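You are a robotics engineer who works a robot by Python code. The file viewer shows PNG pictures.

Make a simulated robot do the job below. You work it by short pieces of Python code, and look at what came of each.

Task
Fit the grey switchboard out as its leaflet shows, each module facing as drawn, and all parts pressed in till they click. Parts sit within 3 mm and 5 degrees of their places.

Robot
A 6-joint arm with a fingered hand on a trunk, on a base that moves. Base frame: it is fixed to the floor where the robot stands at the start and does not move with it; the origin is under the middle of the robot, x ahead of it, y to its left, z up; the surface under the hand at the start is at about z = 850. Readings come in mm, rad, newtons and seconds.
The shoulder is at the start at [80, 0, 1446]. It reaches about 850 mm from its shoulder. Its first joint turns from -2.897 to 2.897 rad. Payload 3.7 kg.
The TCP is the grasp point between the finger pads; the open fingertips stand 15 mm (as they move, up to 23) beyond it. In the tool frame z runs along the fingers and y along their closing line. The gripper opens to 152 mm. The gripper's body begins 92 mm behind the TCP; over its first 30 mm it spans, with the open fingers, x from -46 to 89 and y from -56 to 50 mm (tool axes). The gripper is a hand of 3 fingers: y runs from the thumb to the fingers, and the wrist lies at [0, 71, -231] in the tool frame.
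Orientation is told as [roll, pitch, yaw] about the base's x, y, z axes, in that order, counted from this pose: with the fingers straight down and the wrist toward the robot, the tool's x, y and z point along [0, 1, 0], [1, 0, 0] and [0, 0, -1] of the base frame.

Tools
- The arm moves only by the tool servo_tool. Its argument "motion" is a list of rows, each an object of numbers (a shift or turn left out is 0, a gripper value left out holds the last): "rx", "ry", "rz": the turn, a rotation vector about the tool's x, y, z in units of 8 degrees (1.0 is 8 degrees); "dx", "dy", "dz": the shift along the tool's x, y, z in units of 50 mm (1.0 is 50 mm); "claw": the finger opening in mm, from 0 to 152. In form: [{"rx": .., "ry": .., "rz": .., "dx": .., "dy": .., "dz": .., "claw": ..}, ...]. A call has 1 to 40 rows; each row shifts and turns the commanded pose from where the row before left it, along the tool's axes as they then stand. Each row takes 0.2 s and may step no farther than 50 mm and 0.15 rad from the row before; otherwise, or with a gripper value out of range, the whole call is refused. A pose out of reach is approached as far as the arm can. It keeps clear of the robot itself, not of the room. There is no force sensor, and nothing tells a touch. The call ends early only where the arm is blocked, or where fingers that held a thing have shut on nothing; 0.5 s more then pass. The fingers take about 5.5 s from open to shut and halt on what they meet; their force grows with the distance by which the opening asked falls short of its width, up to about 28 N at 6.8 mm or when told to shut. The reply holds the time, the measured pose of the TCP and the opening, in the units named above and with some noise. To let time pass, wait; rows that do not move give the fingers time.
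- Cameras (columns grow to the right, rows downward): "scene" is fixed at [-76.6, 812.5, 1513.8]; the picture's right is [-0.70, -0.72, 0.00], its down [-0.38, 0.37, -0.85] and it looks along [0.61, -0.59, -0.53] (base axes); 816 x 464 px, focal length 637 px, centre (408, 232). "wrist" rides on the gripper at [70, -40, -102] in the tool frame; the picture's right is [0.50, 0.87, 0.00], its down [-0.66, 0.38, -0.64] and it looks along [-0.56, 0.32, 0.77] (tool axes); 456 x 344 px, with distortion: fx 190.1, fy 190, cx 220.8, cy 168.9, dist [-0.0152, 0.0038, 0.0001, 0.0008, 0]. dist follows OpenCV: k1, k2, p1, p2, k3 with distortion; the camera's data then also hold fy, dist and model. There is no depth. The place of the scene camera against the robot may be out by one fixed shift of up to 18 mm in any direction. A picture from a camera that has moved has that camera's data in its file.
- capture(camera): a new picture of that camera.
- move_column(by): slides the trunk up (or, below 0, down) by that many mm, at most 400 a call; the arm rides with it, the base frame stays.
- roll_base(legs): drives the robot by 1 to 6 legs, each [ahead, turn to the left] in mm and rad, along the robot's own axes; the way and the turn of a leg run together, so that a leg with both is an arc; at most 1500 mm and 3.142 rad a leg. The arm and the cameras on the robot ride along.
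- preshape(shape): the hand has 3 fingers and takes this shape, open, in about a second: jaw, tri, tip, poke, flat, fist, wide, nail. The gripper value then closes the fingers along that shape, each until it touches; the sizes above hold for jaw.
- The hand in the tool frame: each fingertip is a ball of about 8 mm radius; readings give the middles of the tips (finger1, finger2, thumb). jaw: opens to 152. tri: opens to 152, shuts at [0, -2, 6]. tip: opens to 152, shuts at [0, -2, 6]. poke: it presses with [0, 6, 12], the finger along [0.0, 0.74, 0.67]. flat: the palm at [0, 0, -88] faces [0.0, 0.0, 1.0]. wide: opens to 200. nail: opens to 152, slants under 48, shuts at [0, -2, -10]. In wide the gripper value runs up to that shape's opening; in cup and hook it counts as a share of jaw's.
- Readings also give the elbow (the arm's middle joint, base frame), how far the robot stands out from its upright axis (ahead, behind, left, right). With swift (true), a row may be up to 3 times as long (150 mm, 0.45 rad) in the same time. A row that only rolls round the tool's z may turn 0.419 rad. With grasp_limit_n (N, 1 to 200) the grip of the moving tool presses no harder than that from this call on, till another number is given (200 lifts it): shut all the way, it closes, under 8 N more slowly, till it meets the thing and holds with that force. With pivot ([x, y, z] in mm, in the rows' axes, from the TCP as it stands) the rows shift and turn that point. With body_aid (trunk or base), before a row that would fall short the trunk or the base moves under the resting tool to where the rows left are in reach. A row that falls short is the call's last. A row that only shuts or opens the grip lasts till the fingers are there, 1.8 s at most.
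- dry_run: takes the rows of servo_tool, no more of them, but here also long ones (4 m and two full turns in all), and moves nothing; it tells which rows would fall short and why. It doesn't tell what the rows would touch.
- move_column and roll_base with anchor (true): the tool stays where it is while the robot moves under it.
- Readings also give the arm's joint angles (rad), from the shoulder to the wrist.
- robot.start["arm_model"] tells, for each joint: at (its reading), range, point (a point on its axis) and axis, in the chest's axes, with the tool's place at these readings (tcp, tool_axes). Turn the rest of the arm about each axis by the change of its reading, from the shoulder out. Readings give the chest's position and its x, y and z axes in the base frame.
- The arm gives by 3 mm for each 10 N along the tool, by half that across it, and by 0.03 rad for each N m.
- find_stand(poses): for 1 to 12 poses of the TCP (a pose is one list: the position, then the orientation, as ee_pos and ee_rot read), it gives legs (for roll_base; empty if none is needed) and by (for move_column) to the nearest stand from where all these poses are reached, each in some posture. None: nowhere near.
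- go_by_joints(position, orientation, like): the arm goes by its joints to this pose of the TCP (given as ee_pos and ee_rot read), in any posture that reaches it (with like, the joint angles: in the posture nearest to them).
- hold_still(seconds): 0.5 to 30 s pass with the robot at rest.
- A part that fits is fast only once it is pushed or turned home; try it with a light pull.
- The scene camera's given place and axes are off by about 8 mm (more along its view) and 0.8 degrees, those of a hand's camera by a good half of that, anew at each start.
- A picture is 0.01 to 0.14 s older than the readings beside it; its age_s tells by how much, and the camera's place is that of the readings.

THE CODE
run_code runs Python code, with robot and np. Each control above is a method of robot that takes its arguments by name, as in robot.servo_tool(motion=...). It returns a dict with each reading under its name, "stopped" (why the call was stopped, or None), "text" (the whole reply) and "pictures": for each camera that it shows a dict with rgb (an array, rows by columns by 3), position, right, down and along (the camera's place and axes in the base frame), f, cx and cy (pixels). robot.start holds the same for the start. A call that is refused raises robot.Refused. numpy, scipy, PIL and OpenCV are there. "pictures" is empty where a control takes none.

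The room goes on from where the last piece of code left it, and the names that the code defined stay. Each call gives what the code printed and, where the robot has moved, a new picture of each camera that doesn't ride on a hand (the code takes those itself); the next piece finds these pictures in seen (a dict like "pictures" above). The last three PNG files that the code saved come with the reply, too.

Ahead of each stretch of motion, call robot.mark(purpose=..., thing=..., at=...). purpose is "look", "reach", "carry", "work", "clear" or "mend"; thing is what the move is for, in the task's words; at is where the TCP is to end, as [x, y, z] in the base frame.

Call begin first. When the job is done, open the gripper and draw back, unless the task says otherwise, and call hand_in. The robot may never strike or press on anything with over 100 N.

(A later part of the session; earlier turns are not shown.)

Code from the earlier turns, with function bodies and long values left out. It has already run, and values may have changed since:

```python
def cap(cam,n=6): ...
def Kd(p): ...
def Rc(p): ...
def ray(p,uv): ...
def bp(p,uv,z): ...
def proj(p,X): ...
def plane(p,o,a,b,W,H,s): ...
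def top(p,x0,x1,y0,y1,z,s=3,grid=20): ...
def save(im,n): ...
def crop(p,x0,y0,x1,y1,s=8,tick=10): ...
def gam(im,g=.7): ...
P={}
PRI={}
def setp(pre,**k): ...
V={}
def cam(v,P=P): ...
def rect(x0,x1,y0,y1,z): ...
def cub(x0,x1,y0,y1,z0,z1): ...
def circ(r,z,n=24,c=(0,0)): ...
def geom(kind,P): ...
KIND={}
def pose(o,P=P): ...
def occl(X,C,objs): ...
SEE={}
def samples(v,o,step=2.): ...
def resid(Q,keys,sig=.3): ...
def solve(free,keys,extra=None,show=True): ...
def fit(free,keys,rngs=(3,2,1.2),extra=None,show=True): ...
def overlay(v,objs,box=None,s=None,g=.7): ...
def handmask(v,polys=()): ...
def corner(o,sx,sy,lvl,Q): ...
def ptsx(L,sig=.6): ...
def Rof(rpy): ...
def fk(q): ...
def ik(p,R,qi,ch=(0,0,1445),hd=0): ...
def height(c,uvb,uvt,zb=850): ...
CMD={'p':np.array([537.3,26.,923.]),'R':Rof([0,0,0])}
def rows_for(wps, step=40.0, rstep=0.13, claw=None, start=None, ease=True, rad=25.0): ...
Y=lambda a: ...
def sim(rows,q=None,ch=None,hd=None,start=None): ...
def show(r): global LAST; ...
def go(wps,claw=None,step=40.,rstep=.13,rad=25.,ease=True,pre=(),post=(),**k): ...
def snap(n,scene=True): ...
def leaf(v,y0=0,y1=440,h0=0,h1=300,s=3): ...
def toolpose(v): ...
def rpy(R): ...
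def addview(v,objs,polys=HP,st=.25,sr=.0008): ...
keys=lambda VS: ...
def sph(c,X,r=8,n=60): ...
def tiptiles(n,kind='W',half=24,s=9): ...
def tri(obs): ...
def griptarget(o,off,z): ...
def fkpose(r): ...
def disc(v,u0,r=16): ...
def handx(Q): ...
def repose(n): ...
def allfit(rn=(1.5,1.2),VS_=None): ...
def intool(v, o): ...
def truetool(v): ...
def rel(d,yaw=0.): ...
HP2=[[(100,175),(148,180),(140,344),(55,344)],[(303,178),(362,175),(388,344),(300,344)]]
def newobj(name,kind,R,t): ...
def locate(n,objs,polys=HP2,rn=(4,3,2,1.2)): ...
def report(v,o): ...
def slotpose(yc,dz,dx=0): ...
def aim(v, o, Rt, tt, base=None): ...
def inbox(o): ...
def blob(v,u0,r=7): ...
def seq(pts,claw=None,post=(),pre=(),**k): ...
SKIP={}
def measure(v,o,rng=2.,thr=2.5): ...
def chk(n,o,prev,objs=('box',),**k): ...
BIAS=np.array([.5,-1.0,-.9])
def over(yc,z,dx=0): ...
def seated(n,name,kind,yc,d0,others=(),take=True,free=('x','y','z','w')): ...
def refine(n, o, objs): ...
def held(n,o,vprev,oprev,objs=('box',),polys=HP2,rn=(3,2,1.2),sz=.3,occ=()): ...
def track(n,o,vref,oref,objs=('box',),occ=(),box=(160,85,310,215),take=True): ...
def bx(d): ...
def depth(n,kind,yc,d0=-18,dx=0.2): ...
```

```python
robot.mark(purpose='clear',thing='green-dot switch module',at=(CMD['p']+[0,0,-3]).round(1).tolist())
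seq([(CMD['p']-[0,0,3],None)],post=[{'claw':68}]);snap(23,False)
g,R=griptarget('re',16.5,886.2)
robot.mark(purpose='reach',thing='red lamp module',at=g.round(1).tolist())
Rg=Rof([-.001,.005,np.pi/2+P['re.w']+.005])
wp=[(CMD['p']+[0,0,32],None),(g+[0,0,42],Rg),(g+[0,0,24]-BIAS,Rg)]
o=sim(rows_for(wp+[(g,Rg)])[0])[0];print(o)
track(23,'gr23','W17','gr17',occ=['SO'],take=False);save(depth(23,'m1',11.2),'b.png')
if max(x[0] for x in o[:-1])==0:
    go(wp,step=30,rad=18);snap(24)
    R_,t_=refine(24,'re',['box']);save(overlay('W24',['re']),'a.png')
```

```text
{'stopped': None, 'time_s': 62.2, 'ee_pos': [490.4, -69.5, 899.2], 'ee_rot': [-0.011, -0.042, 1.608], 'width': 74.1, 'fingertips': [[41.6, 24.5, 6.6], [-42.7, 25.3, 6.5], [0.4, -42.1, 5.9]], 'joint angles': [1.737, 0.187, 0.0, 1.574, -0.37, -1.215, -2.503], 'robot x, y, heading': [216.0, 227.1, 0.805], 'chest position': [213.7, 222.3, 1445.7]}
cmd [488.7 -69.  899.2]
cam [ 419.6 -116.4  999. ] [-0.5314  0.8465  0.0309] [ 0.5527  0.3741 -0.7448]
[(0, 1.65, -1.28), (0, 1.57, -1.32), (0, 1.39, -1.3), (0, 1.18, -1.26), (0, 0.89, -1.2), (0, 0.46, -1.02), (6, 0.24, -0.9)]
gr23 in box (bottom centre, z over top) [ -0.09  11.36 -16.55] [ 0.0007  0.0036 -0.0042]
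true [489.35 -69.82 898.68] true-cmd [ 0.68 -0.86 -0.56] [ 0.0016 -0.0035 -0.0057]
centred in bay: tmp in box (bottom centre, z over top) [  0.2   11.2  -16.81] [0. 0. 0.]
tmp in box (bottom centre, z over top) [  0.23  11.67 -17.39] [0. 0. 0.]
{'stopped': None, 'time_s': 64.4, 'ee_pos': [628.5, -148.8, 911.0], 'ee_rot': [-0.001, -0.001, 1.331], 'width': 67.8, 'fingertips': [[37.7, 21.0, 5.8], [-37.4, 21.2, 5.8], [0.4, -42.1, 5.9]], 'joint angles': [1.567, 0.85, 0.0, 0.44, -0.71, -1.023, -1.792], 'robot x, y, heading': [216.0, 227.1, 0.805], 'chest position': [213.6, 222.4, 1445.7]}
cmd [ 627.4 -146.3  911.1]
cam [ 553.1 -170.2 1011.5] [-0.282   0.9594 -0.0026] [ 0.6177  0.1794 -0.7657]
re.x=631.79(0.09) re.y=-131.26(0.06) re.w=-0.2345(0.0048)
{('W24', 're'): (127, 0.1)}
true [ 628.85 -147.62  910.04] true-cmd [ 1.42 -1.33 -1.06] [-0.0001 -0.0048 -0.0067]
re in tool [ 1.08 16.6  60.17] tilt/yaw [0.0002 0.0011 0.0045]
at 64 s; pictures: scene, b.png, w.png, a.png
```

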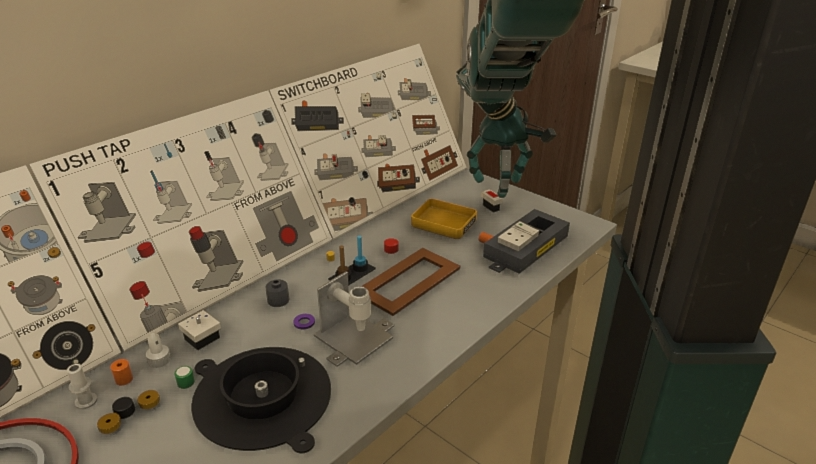

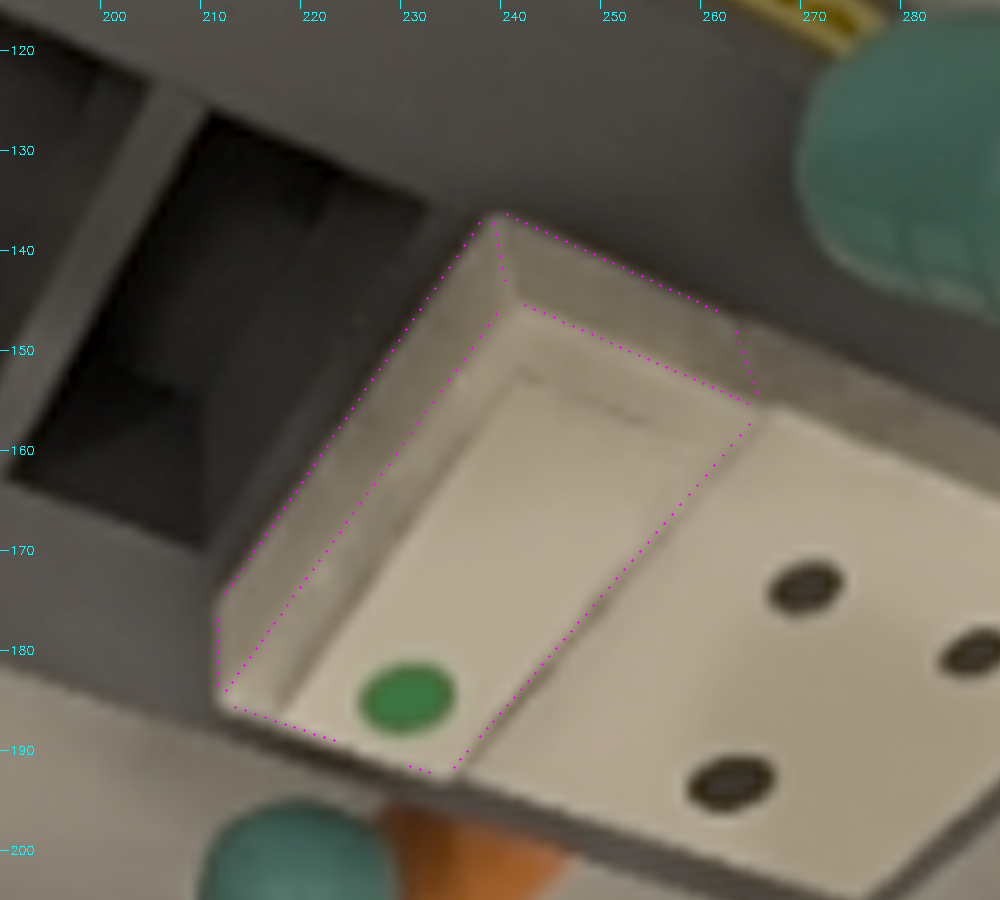

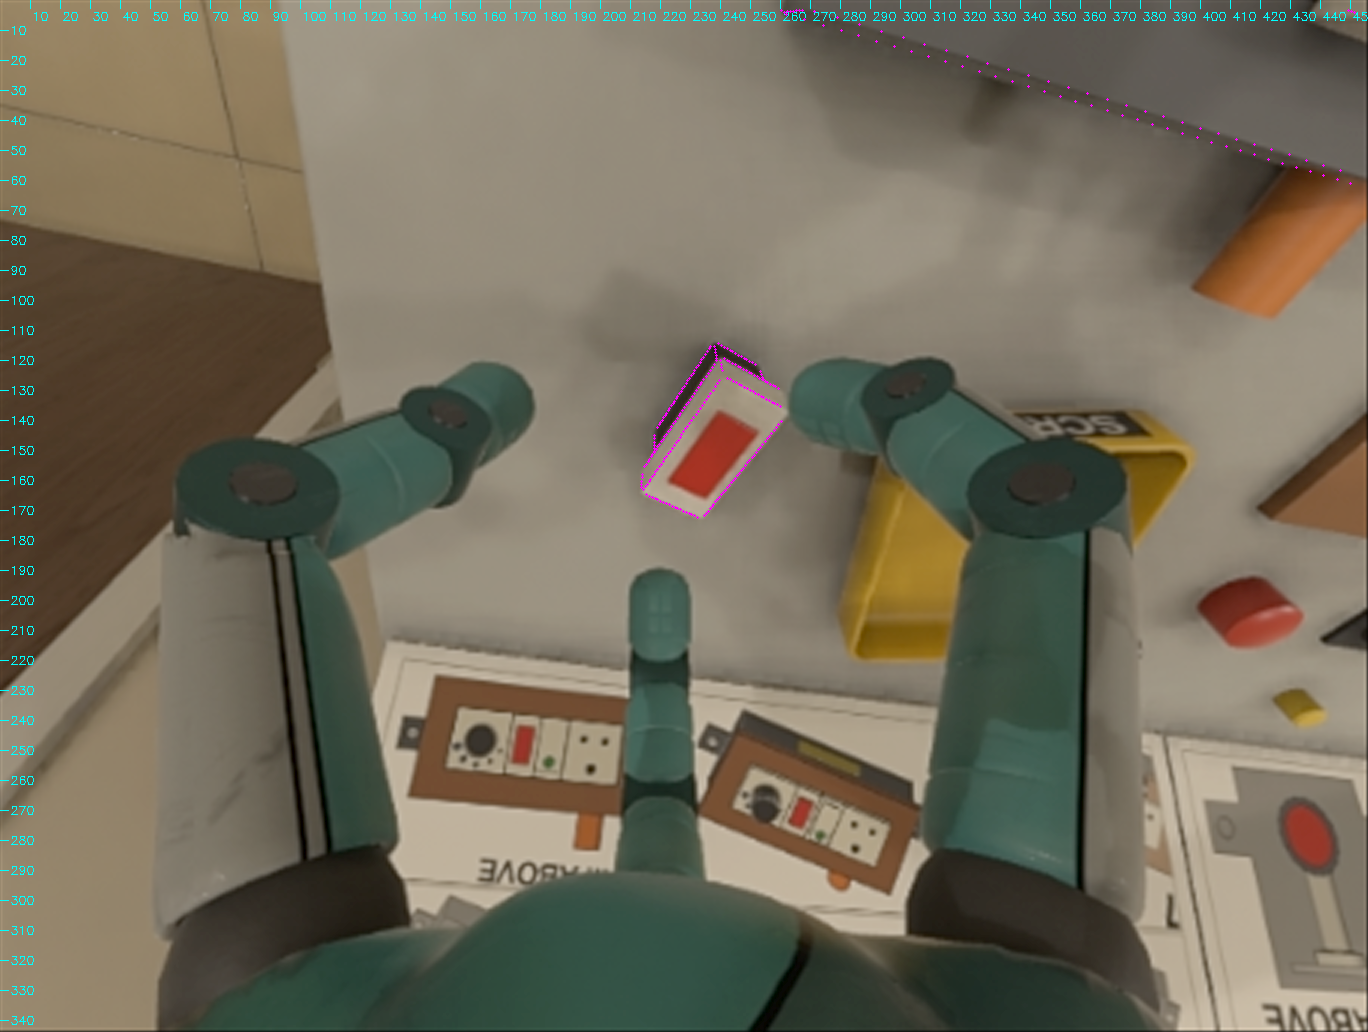

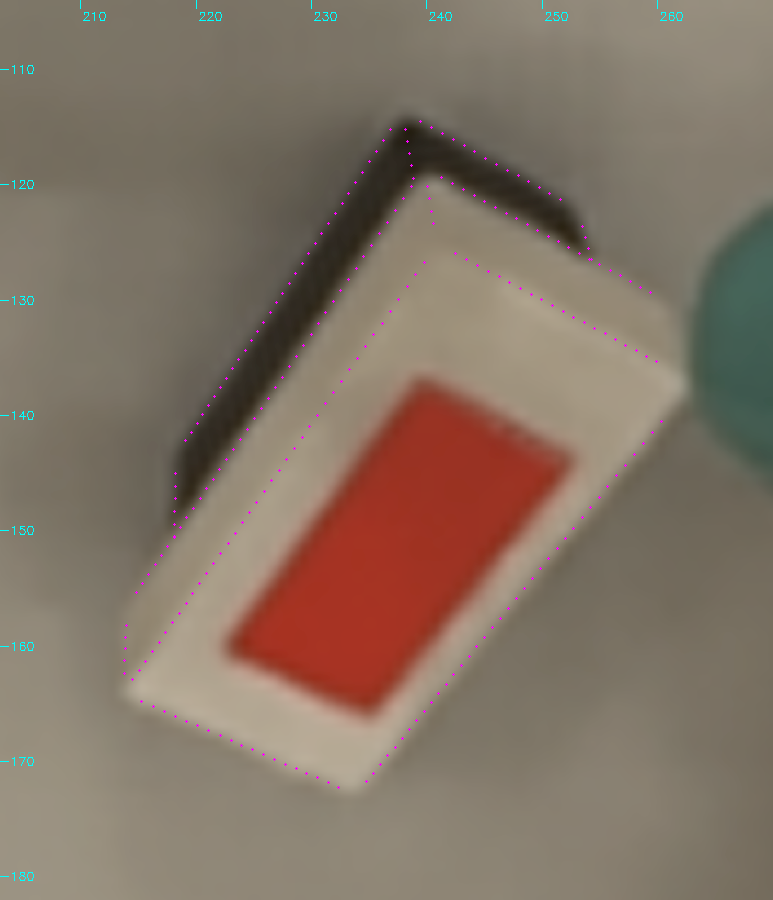

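```python
c=cam('W24');Ro,to=pose('re')
for u,h in(((239.3,136.2),0),((253.3,143.8),1.5),((222.2,160.4),1.5),((235.3,166.5),1.5),((253.3,143.8),0),((235.3,166.5),0)): print((Ro.T@(bp(c,u,P['tz']+30.8+h)-to)).round(1))
save(leaf('W24',130,440,0,110,5),'a.png')
newobj('GR','m1',*slotpose(11.3,-18));SKIP['GR']=list(range(12,24))
addview('S24',['box','SO','GR']);SEE['W23']=['box','SO','GR']
setp('SO',r=0,p=0)
fit(['SO.x','SO.y','SO.z','SO.w','GR.x','GR.y','GR.z','GR.w'],[('S24','SO'),('S24','GR'),('W23','SO'),('W23','GR'),('W16','SO')],(2,1.2));inbox('SO');inbox('GR')
save(np.hstack([overlay('S24',['SO','GR'],(490,212,548,258),13),gam(crop(V['S24'],490,212,548,258,13))]),'b.png')
print(robot.dry_run(motion=rows_for([rel([t_[0],0,t_[2]-36.2])],12)[0])['text'])
```

```text
[-13.4  -6.4  30.8]
[-13.7   6.9  32.3]
[13.8 -6.7 32.3]
[14.   7.  32.3]
[-13.    7.7  30.8]
[15.   7.8 30.8]
SO.x=487.48(0.07) SO.y=-19.58(0.06) SO.z=862.09(0.08) SO.w=0.0763(0.0033) GR.x=489.47(0.20) GR.y=-53.65(0.17) GR.z=864.36(0.33) GR.w=0.0571(0.0049)
{('S24', 'SO'): (54, 0.2), ('S24', 'GR'): (27, 0.38), ('W23', 'SO'): (106, 0.2), ('W23', 'GR'): (104, 0.18), ('W16', 'SO'): (111, 0.14)}
SO in box (bottom centre, z over top) [ 4.000e-02  4.541e+01 -1.870e+01] [0.     0.     0.0074]
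GR in box (bottom centre, z over top) [ -0.31  11.29 -16.43] [ 0.      0.     -0.0117]
would fall short: row 2, 3 (row 2: the arm is stretched; short by 8.0 mm and 0.0 rad; the last pose is in reach with the trunk moved by -150.0 mm; with body_aid the robot looks for a place from which the rows are in reach)
fingertips at the last pose, as now bent (base frame): [[596.0, -119.0, 880.0], [668.0, -137.0, 880.0], [617.0, -189.0, 880.0]]
at 64 s; pictures: scene, a.png, b.png
```

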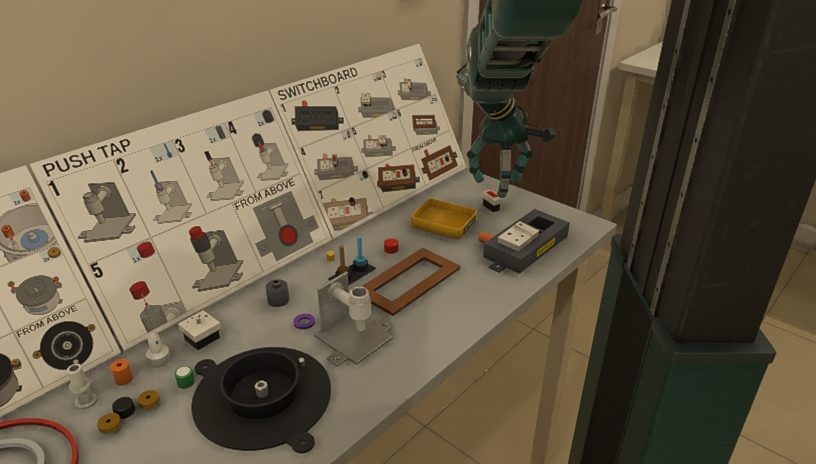

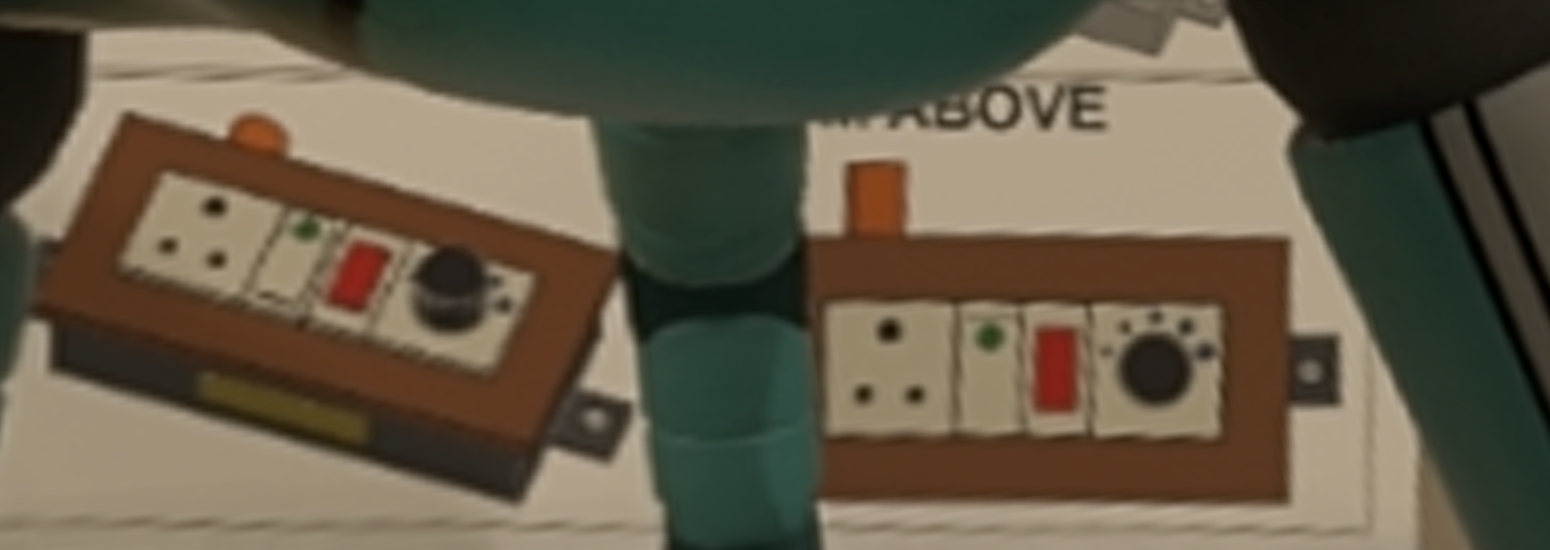

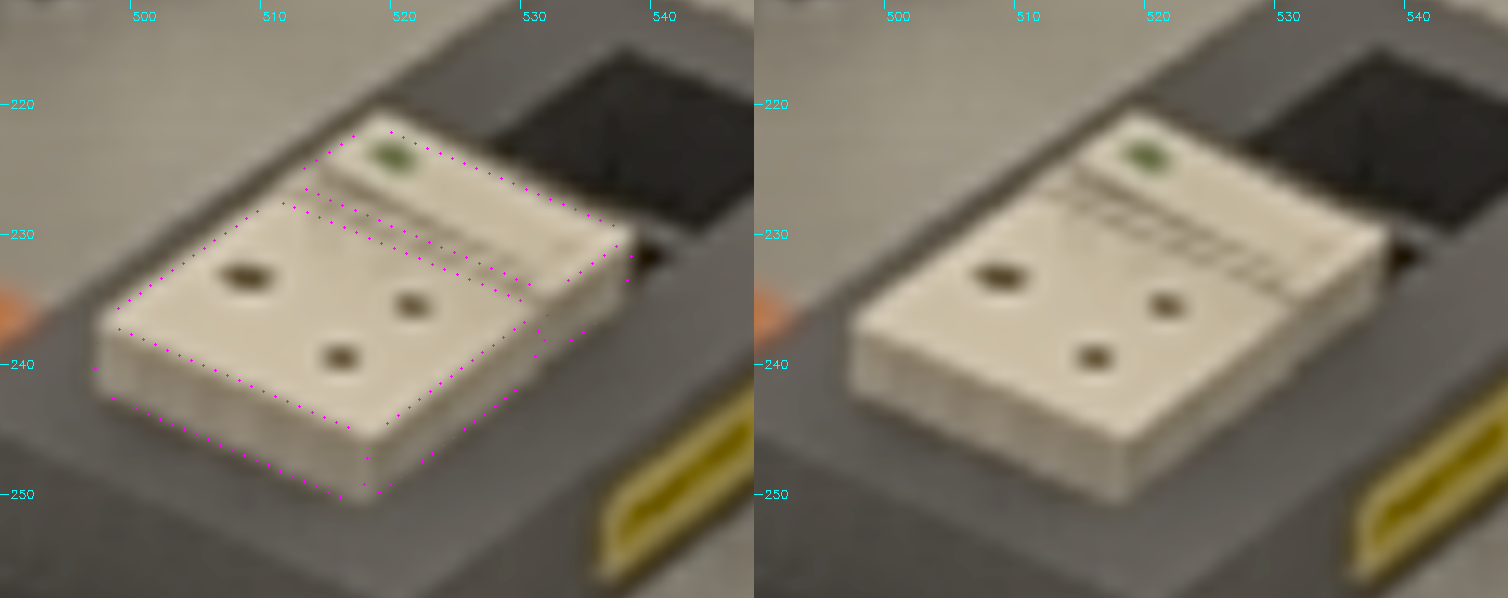

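```python
r=robot.move_column(by=-24.5);show(r);CMD['p']=CMD['p']-[0,0,24.5];snap(25,False)
R_,t_=refine(25,'re',['box'])
```

```text
{'stopped': None, 'time_s': 65.4, 'ee_pos': [629.3, -149.0, 886.5], 'ee_rot': [-0.001, -0.001, 1.331], 'width': 67.8, 'fingertips': [[37.7, 21.0, 5.8], [-37.4, 21.2, 5.8], [0.4, -42.1, 5.9]], 'joint angles': [1.567, 0.846, 0.0, 0.447, -0.71, -1.025, -1.796], 'robot x, y, heading': [216.0, 227.1, 0.805], 'chest position': [213.3, 223.0, 1422.0]}
cam [ 552.9 -170.7  987.2] [-2.805e-01  9.599e-01 -8.000e-04] [ 0.618   0.18   -0.7654]
re.x=631.78(0.07) re.y=-131.26(0.05) re.w=-0.2353(0.0038)
{('W25', 're'): (141, 0.1)}
true [ 628.43 -147.76  885.57] true-cmd [ 1.   -1.47 -1.03] [ 0.0007 -0.0049 -0.0065]
re in tool [ 0.66 16.83 35.71] tilt/yaw [0.0001 0.0003 0.0035]
at 65 s; pictures: scene, w.png
```

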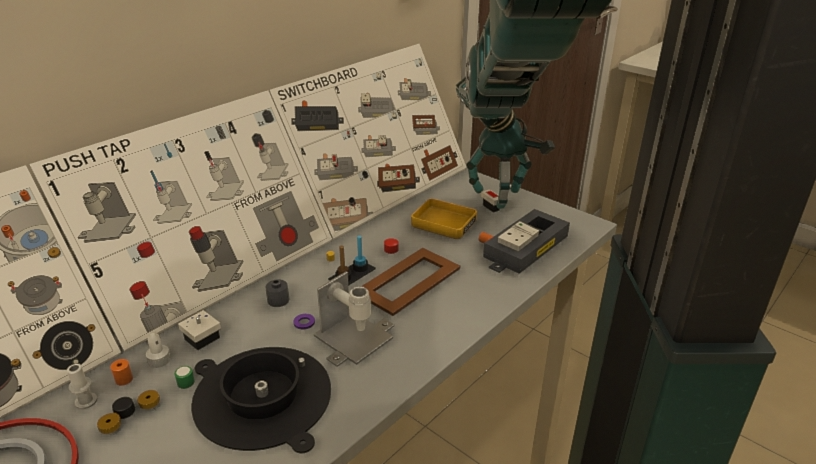

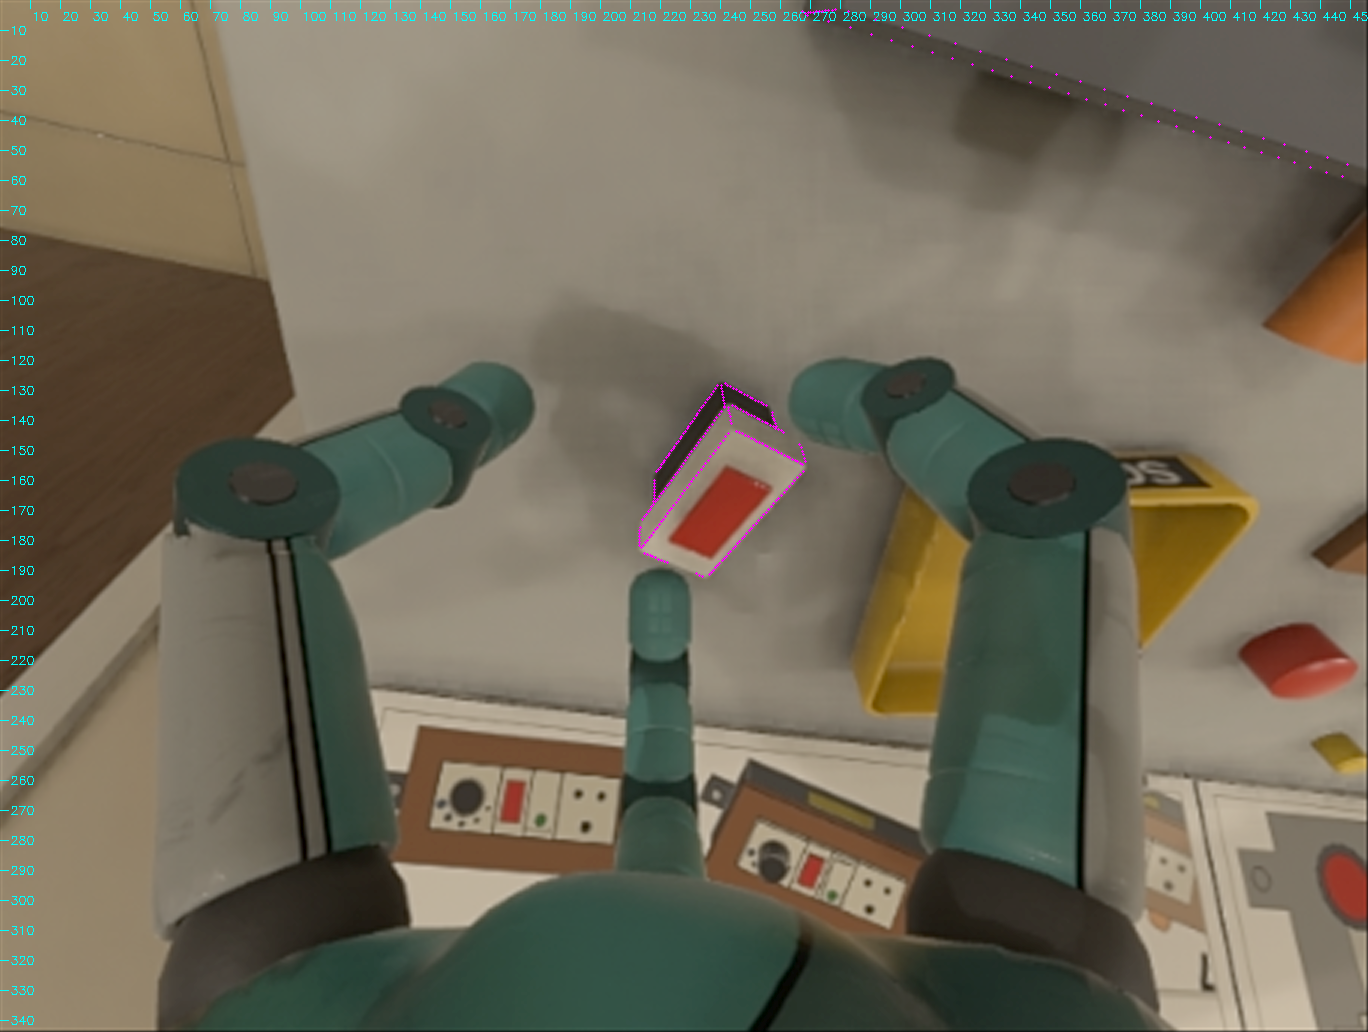

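```python
r=robot.servo_tool(motion=[{'claw':0},{}],grasp_limit_n=7);show(r);snap(26,False)
def gripped(n,o,vprev):
    v='W%d'%n;repose(n);addview(v,[],HP2)
    for k in('position','right','down','along'): V[v][k]=V[vprev][k]
    for a in('tx','ty','tz','rx','ry','rz'): P[v+'.'+a]=P[vprev+'.'+a]
    on=o+str(n);newobj(on,KIND[o],*pose(o));SEE[v].append(on);PRI[on+'.z']=(P['tz']+.3,.3);fit([on+'.'],[(v,on)],(4,3,2,1.2));report(v,on)
    save(overlay(v,[on],(170,100,320,220),8),'w.png')
gripped(26,'re','W25')
```

```text
{'stopped': None, 'time_s': 68.8, 'ee_pos': [629.3, -148.8, 886.1], 'ee_rot': [0.0, -0.001, 1.331], 'width': 27.5, 'fingertips': [[28.5, 17.6, 6.1], [-27.7, 15.8, 5.7], [0.6, -3.1, 3.3]], 'joint angles': [1.567, 0.846, 0.0, 0.447, -0.71, -1.025, -1.796], 'robot x, y, heading': [216.0, 227.1, 0.805], 'chest position': [213.5, 223.0, 1422.0]}
cam [ 552.9 -170.7  986.9] [-2.806e-01  9.598e-01 -6.000e-04] [ 0.6177  0.1801 -0.7656]
re26.x=631.11(0.28) re26.y=-133.30(0.19) re26.z=850.42(0.27) re26.r=-0.0478(0.0066) re26.p=-0.0054(0.0085) re26.w=-0.2551(0.0064)
{('W26', 're26'): (73, 0.11)}
re26 in tool [ 0.83 14.69 35.15] tilt/yaw [-0.0477 -0.0051 -0.0162]
at 69 s; pictures: scene, w.png
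```

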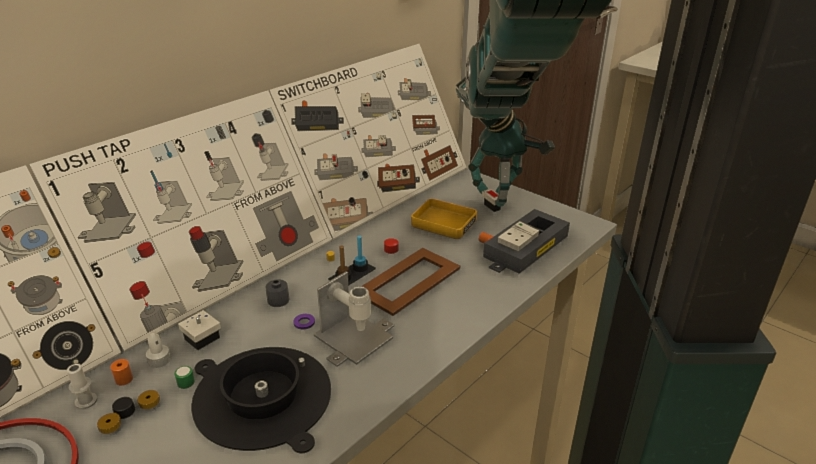

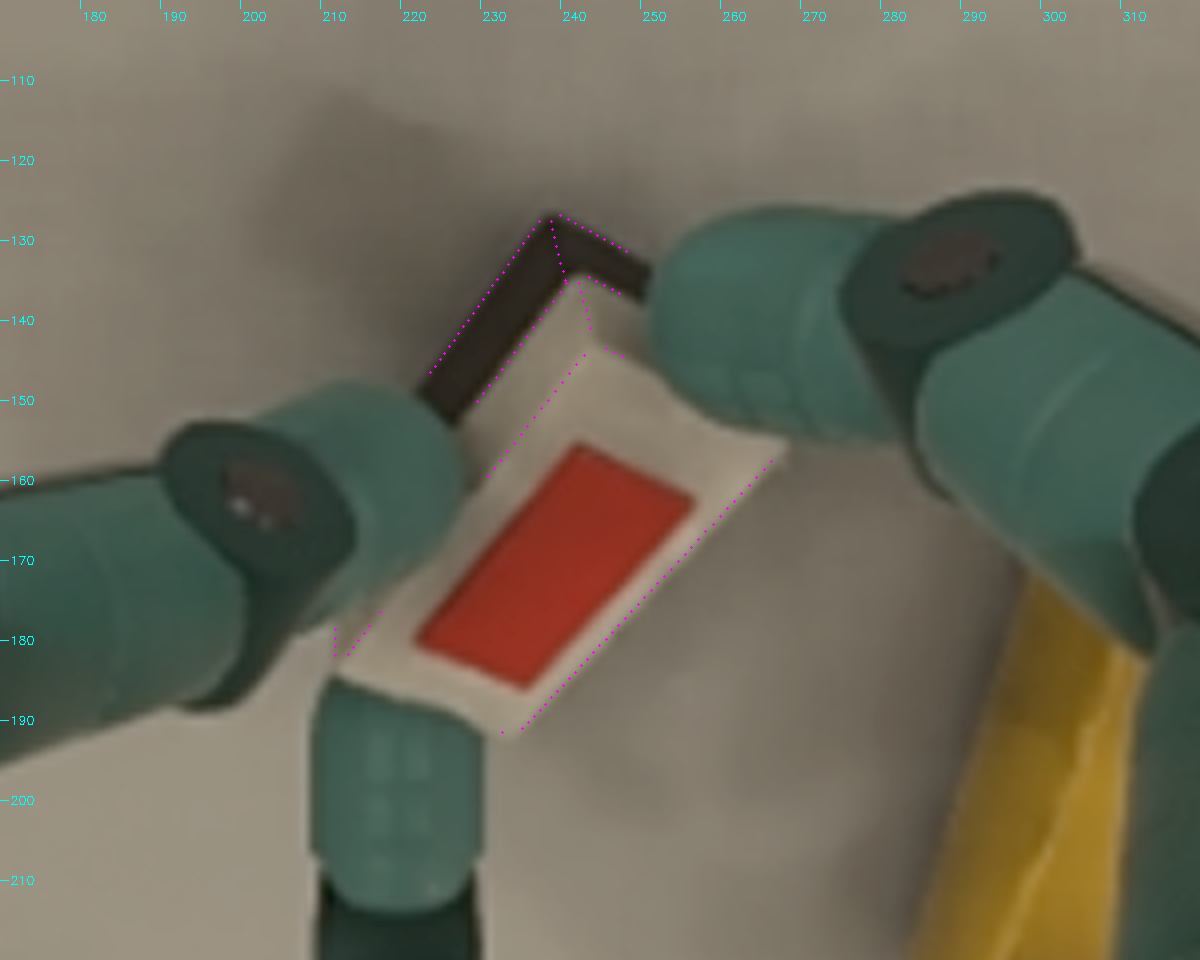

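```python
t=aim('W26','re26',*slotpose(-11.4,5));print(t[0],rpy(t[1]))
wp=[(CMD['p']+[-3,0,54],None),(t[0]+[3,-2,20],t[1]),t]
robot.mark(purpose='carry',thing='red lamp module',at=(t[0]-[0,0,24]).round(1).tolist())
go(wp,step=26,rad=20); snap(27,False)
held(27,'re27','W26','re26',occ=['SO','GR'])
def redc(v):
    im=V[v]['rgb'].astype(float)[140:200,205:275];m=np.clip(((im[...,0]-im[...,1])/(im[...,0]+im[...,1])-.15)*4,0,1);yy,xx=np.mgrid[140:200,205:275];return np.round([(m*xx).sum()/m.sum(),(m*yy).sum()/m.sum(),m.sum()],2)
print(redc('W26'),redc('W27'))
```

```text
[492.3731194  -91.70605677 921.00225085] [ 0.00520939 -0.04294665  1.66228689]
{'stopped': None, 'time_s': 71.0, 'ee_pos': [493.6, -94.1, 919.9], 'ee_rot': [0.007, -0.046, 1.657], 'width': 26.4, 'fingertips': [[28.5, 17.6, 6.1], [-27.7, 15.8, 5.7], [0.6, -3.1, 3.3]], 'joint angles': [1.763, 0.271, 0.0, 1.632, -0.323, -1.333, -2.634], 'robot x, y, heading': [216.0, 227.1, 0.805], 'chest position': [213.8, 222.8, 1422.0]}
cmd [492.4 -91.7 921. ]
cam [ 428.2 -143.6 1019.5] [-0.5729  0.8184  0.0439] [ 0.5193  0.404  -0.7531]
unchanged grip:
re27 in box (bottom centre, z over top) [ -0.31 -11.21   4.83] [-0.001   0.0018  0.0023]
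re27.x=490.72(0.43) re27.y=-75.53(0.29) re27.z=885.73(0.28) re27.r=0.0241(0.0087) re27.p=0.0050(0.0117) re27.w=0.0776(0.0083)
{('W27', 're27'): (65, 0.11)}
re27 in tool [ 1.08 15.29 35.06] tilt/yaw [-0.0227 -0.0016 -0.0099]
re27 in box (bottom centre, z over top) [ -0.58 -10.63   4.95] [0.0241 0.005  0.0088]
true [493.49 -92.27 920.03] true-cmd [ 1.11 -0.56 -0.98] [ 0.0009 -0.0039 -0.0042]
[239.26 170.84 527.64] [240.42 175.55 705.38]
at 71 s; pictures: scene, w.png
```

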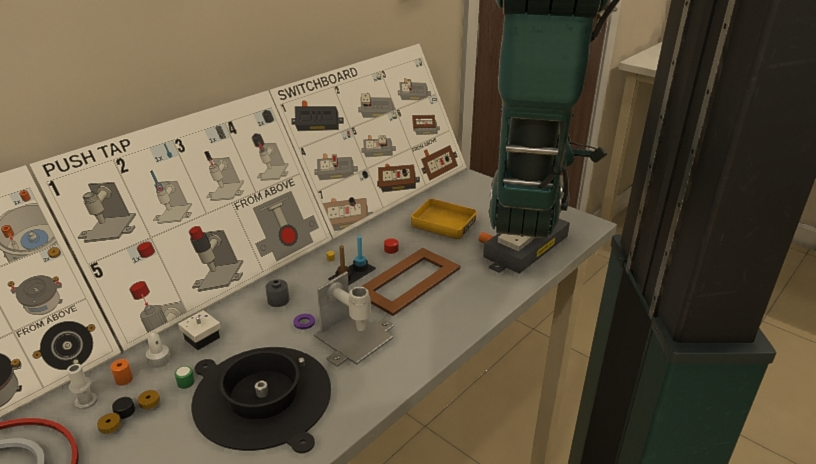

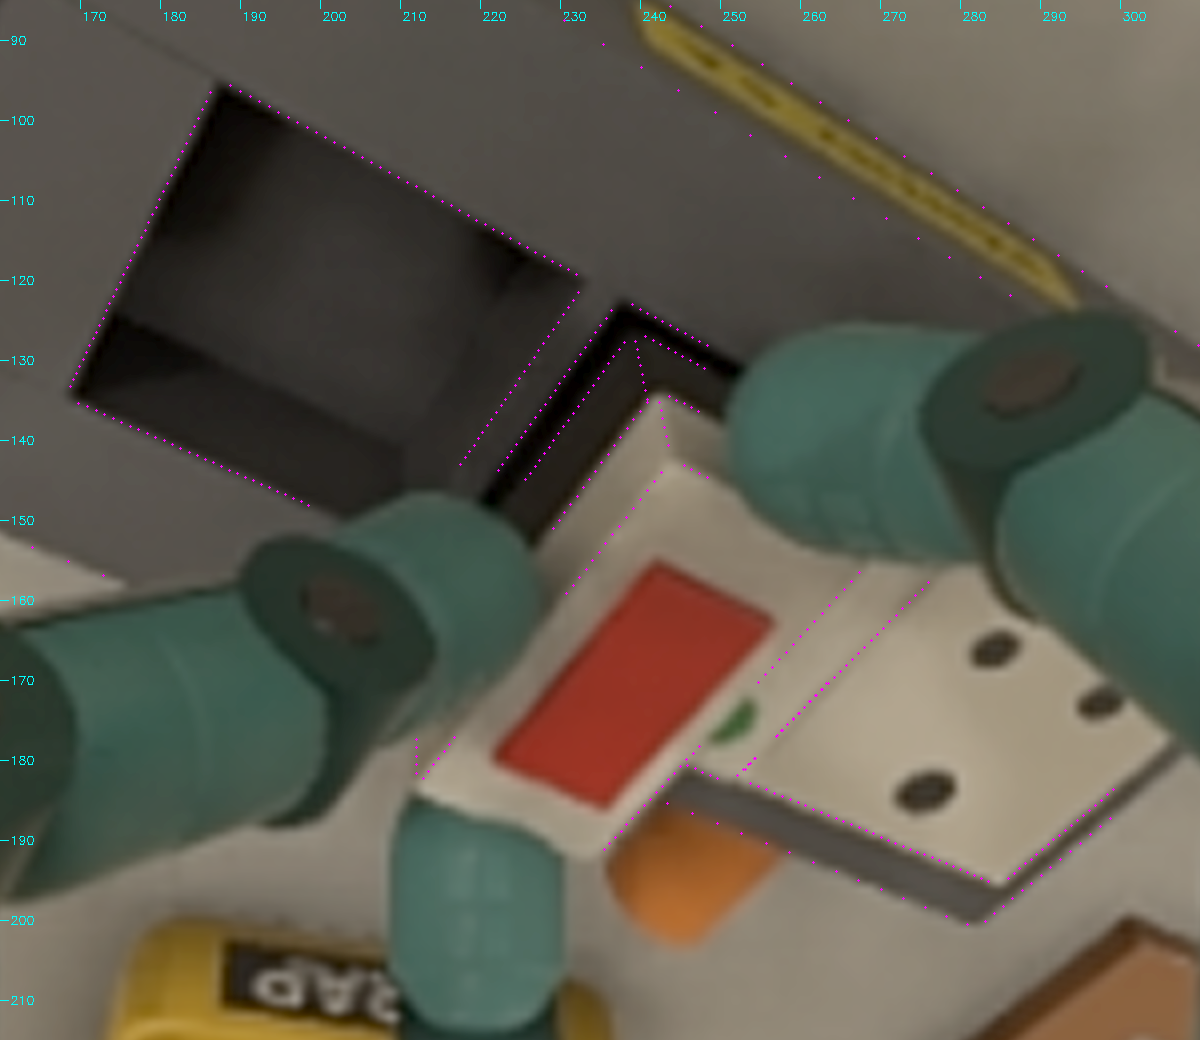

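```python
seq([(bx([.3,0,-3.5]),None,2),(bx([.3,0,-6.5]),None,1.5),(bx([.4,.2,-17]),None,2.7)]);track(28,'re28','W26','re26',occ=['SO','GR'])
```

```text
{'stopped': None, 'time_s': 73.0, 'ee_pos': [493.5, -93.4, 905.1], 'ee_rot': [0.007, -0.046, 1.655], 'width': 26.6, 'fingertips': [[29.2, 17.2, 5.5], [-26.5, 16.8, 5.5], [0.6, -3.1, 3.3]], 'joint angles': [1.761, 0.265, 0.0, 1.576, -0.33, -1.278, -2.611], 'robot x, y, heading': [216.0, 227.1, 0.805], 'chest position': [213.0, 223.2, 1422.0]}
cmd [492.8 -91.5 904. ]
cam [ 429.5 -143.1 1004.6] [-0.5734  0.818   0.0449] [ 0.5187  0.4049 -0.753 ]
re28 in box (bottom centre, z over top) [  0.41 -11.6  -11.3 ] [-0.0005  0.0023  0.0013]
true [494.23 -92.62 903.89] true-cmd [ 1.47 -1.14 -0.11] [ 0.0014 -0.0044 -0.0053]
at 73 s; pictures: scene, w.png
```

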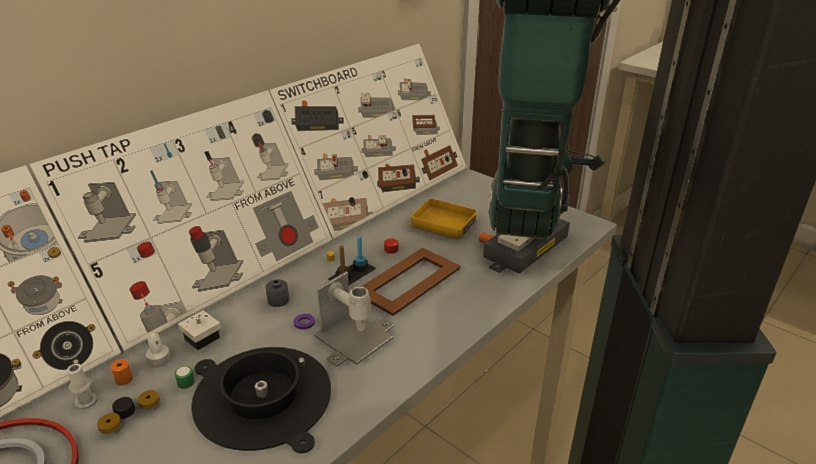

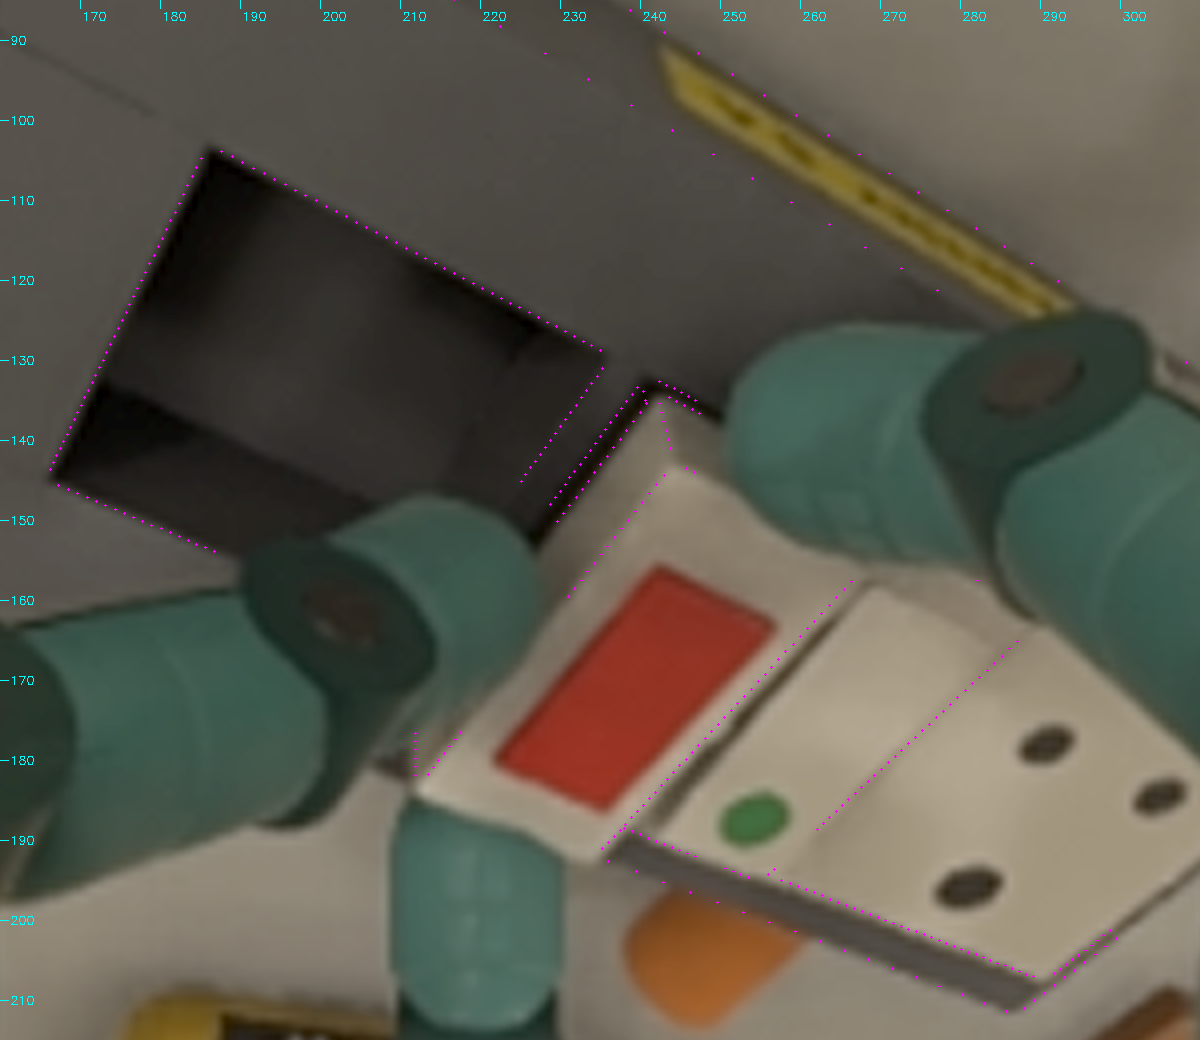

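```python
robot.mark(purpose='work',thing='red lamp module',at=bx([0,0,-8]).round(1).tolist())
seq([(bx([-.2,.4,-17]),None,2.5)],grasp_limit_n=16);track(29,'re29','W26','re26',occ=['SO','GR']);save(depth(29,'m1',-11.25),'a.png')
seq([(bx([0,-.3,10]),None,4),(bx([0,-.7,15.5]),None,2)]);track(30,'re30','W26','re26',occ=['SO','GR']);save(depth(30,'m1',-11.25),'w.png')
```

```text
{'stopped': None, 'time_s': 74.7, 'ee_pos': [494.2, -93.0, 895.9], 'ee_rot': [0.002, -0.045, 1.656], 'width': 26.5, 'fingertips': [[29.2, 17.2, 5.5], [-26.4, 14.7, 5.4], [0.2, -1.0, 1.4]], 'joint angles': [1.763, 0.265, 0.0, 1.539, -0.33, -1.241, -2.599], 'robot x, y, heading': [216.0, 227.1, 0.805], 'chest position': [211.0, 225.2, 1421.3]}
cmd [492.5 -91.1 887. ]
cam [ 428.7 -143.2  994.7] [-0.5738  0.8181  0.0392] [ 0.5226  0.4025 -0.7516]
re29 in box (bottom centre, z over top) [  0.49 -11.6  -19.64] [-0.0024 -0.0028  0.0018]
true [494.14 -92.56 895.59] true-cmd [ 1.61 -1.47  8.58] [-0.0036 -0.0024 -0.0045]
centred in bay: tmp in box (bottom centre, z over top) [  0.2  -11.25 -17.32] [0. 0. 0.]
tmp in box (bottom centre, z over top) [  0.19 -11.35 -17.17] [0. 0. 0.]
{'stopped': None, 'time_s': 76.2, 'ee_pos': [494.4, -93.4, 897.8], 'ee_rot': [0.009, -0.049, 1.657], 'width': 24.8, 'fingertips': [[29.0, 16.7, 5.8], [-27.0, 15.3, 6.8], [0.2, -1.0, 1.4]], 'joint angles': [1.761, 0.258, 0.0, 1.567, -0.332, -1.264, -2.606], 'robot x, y, heading': [216.0, 227.1, 0.805], 'chest position': [214.3, 222.4, 1421.2]}
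cmd [492.6 -91.8 902.5]
cam [ 429.5 -142.4  998.3] [-0.5736  0.8179  0.0452] [ 0.5178  0.4047 -0.7537]
re30 in box (bottom centre, z over top) [  0.23 -10.86 -16.87] [0.0012 0.0039 0.0018]
true [494.07 -91.95 898.29] true-cmd [ 1.49 -0.16 -4.21] [ 0.003  -0.0062 -0.0049]
centred in bay: tmp in box (bottom centre, z over top) [  0.2  -11.25 -16.27] [0. 0. 0.]
tmp in box (bottom centre, z over top) [  0.25 -10.49 -17.4 ] [0. 0. 0.]
at 76 s; pictures: scene, a.png, w.png
```

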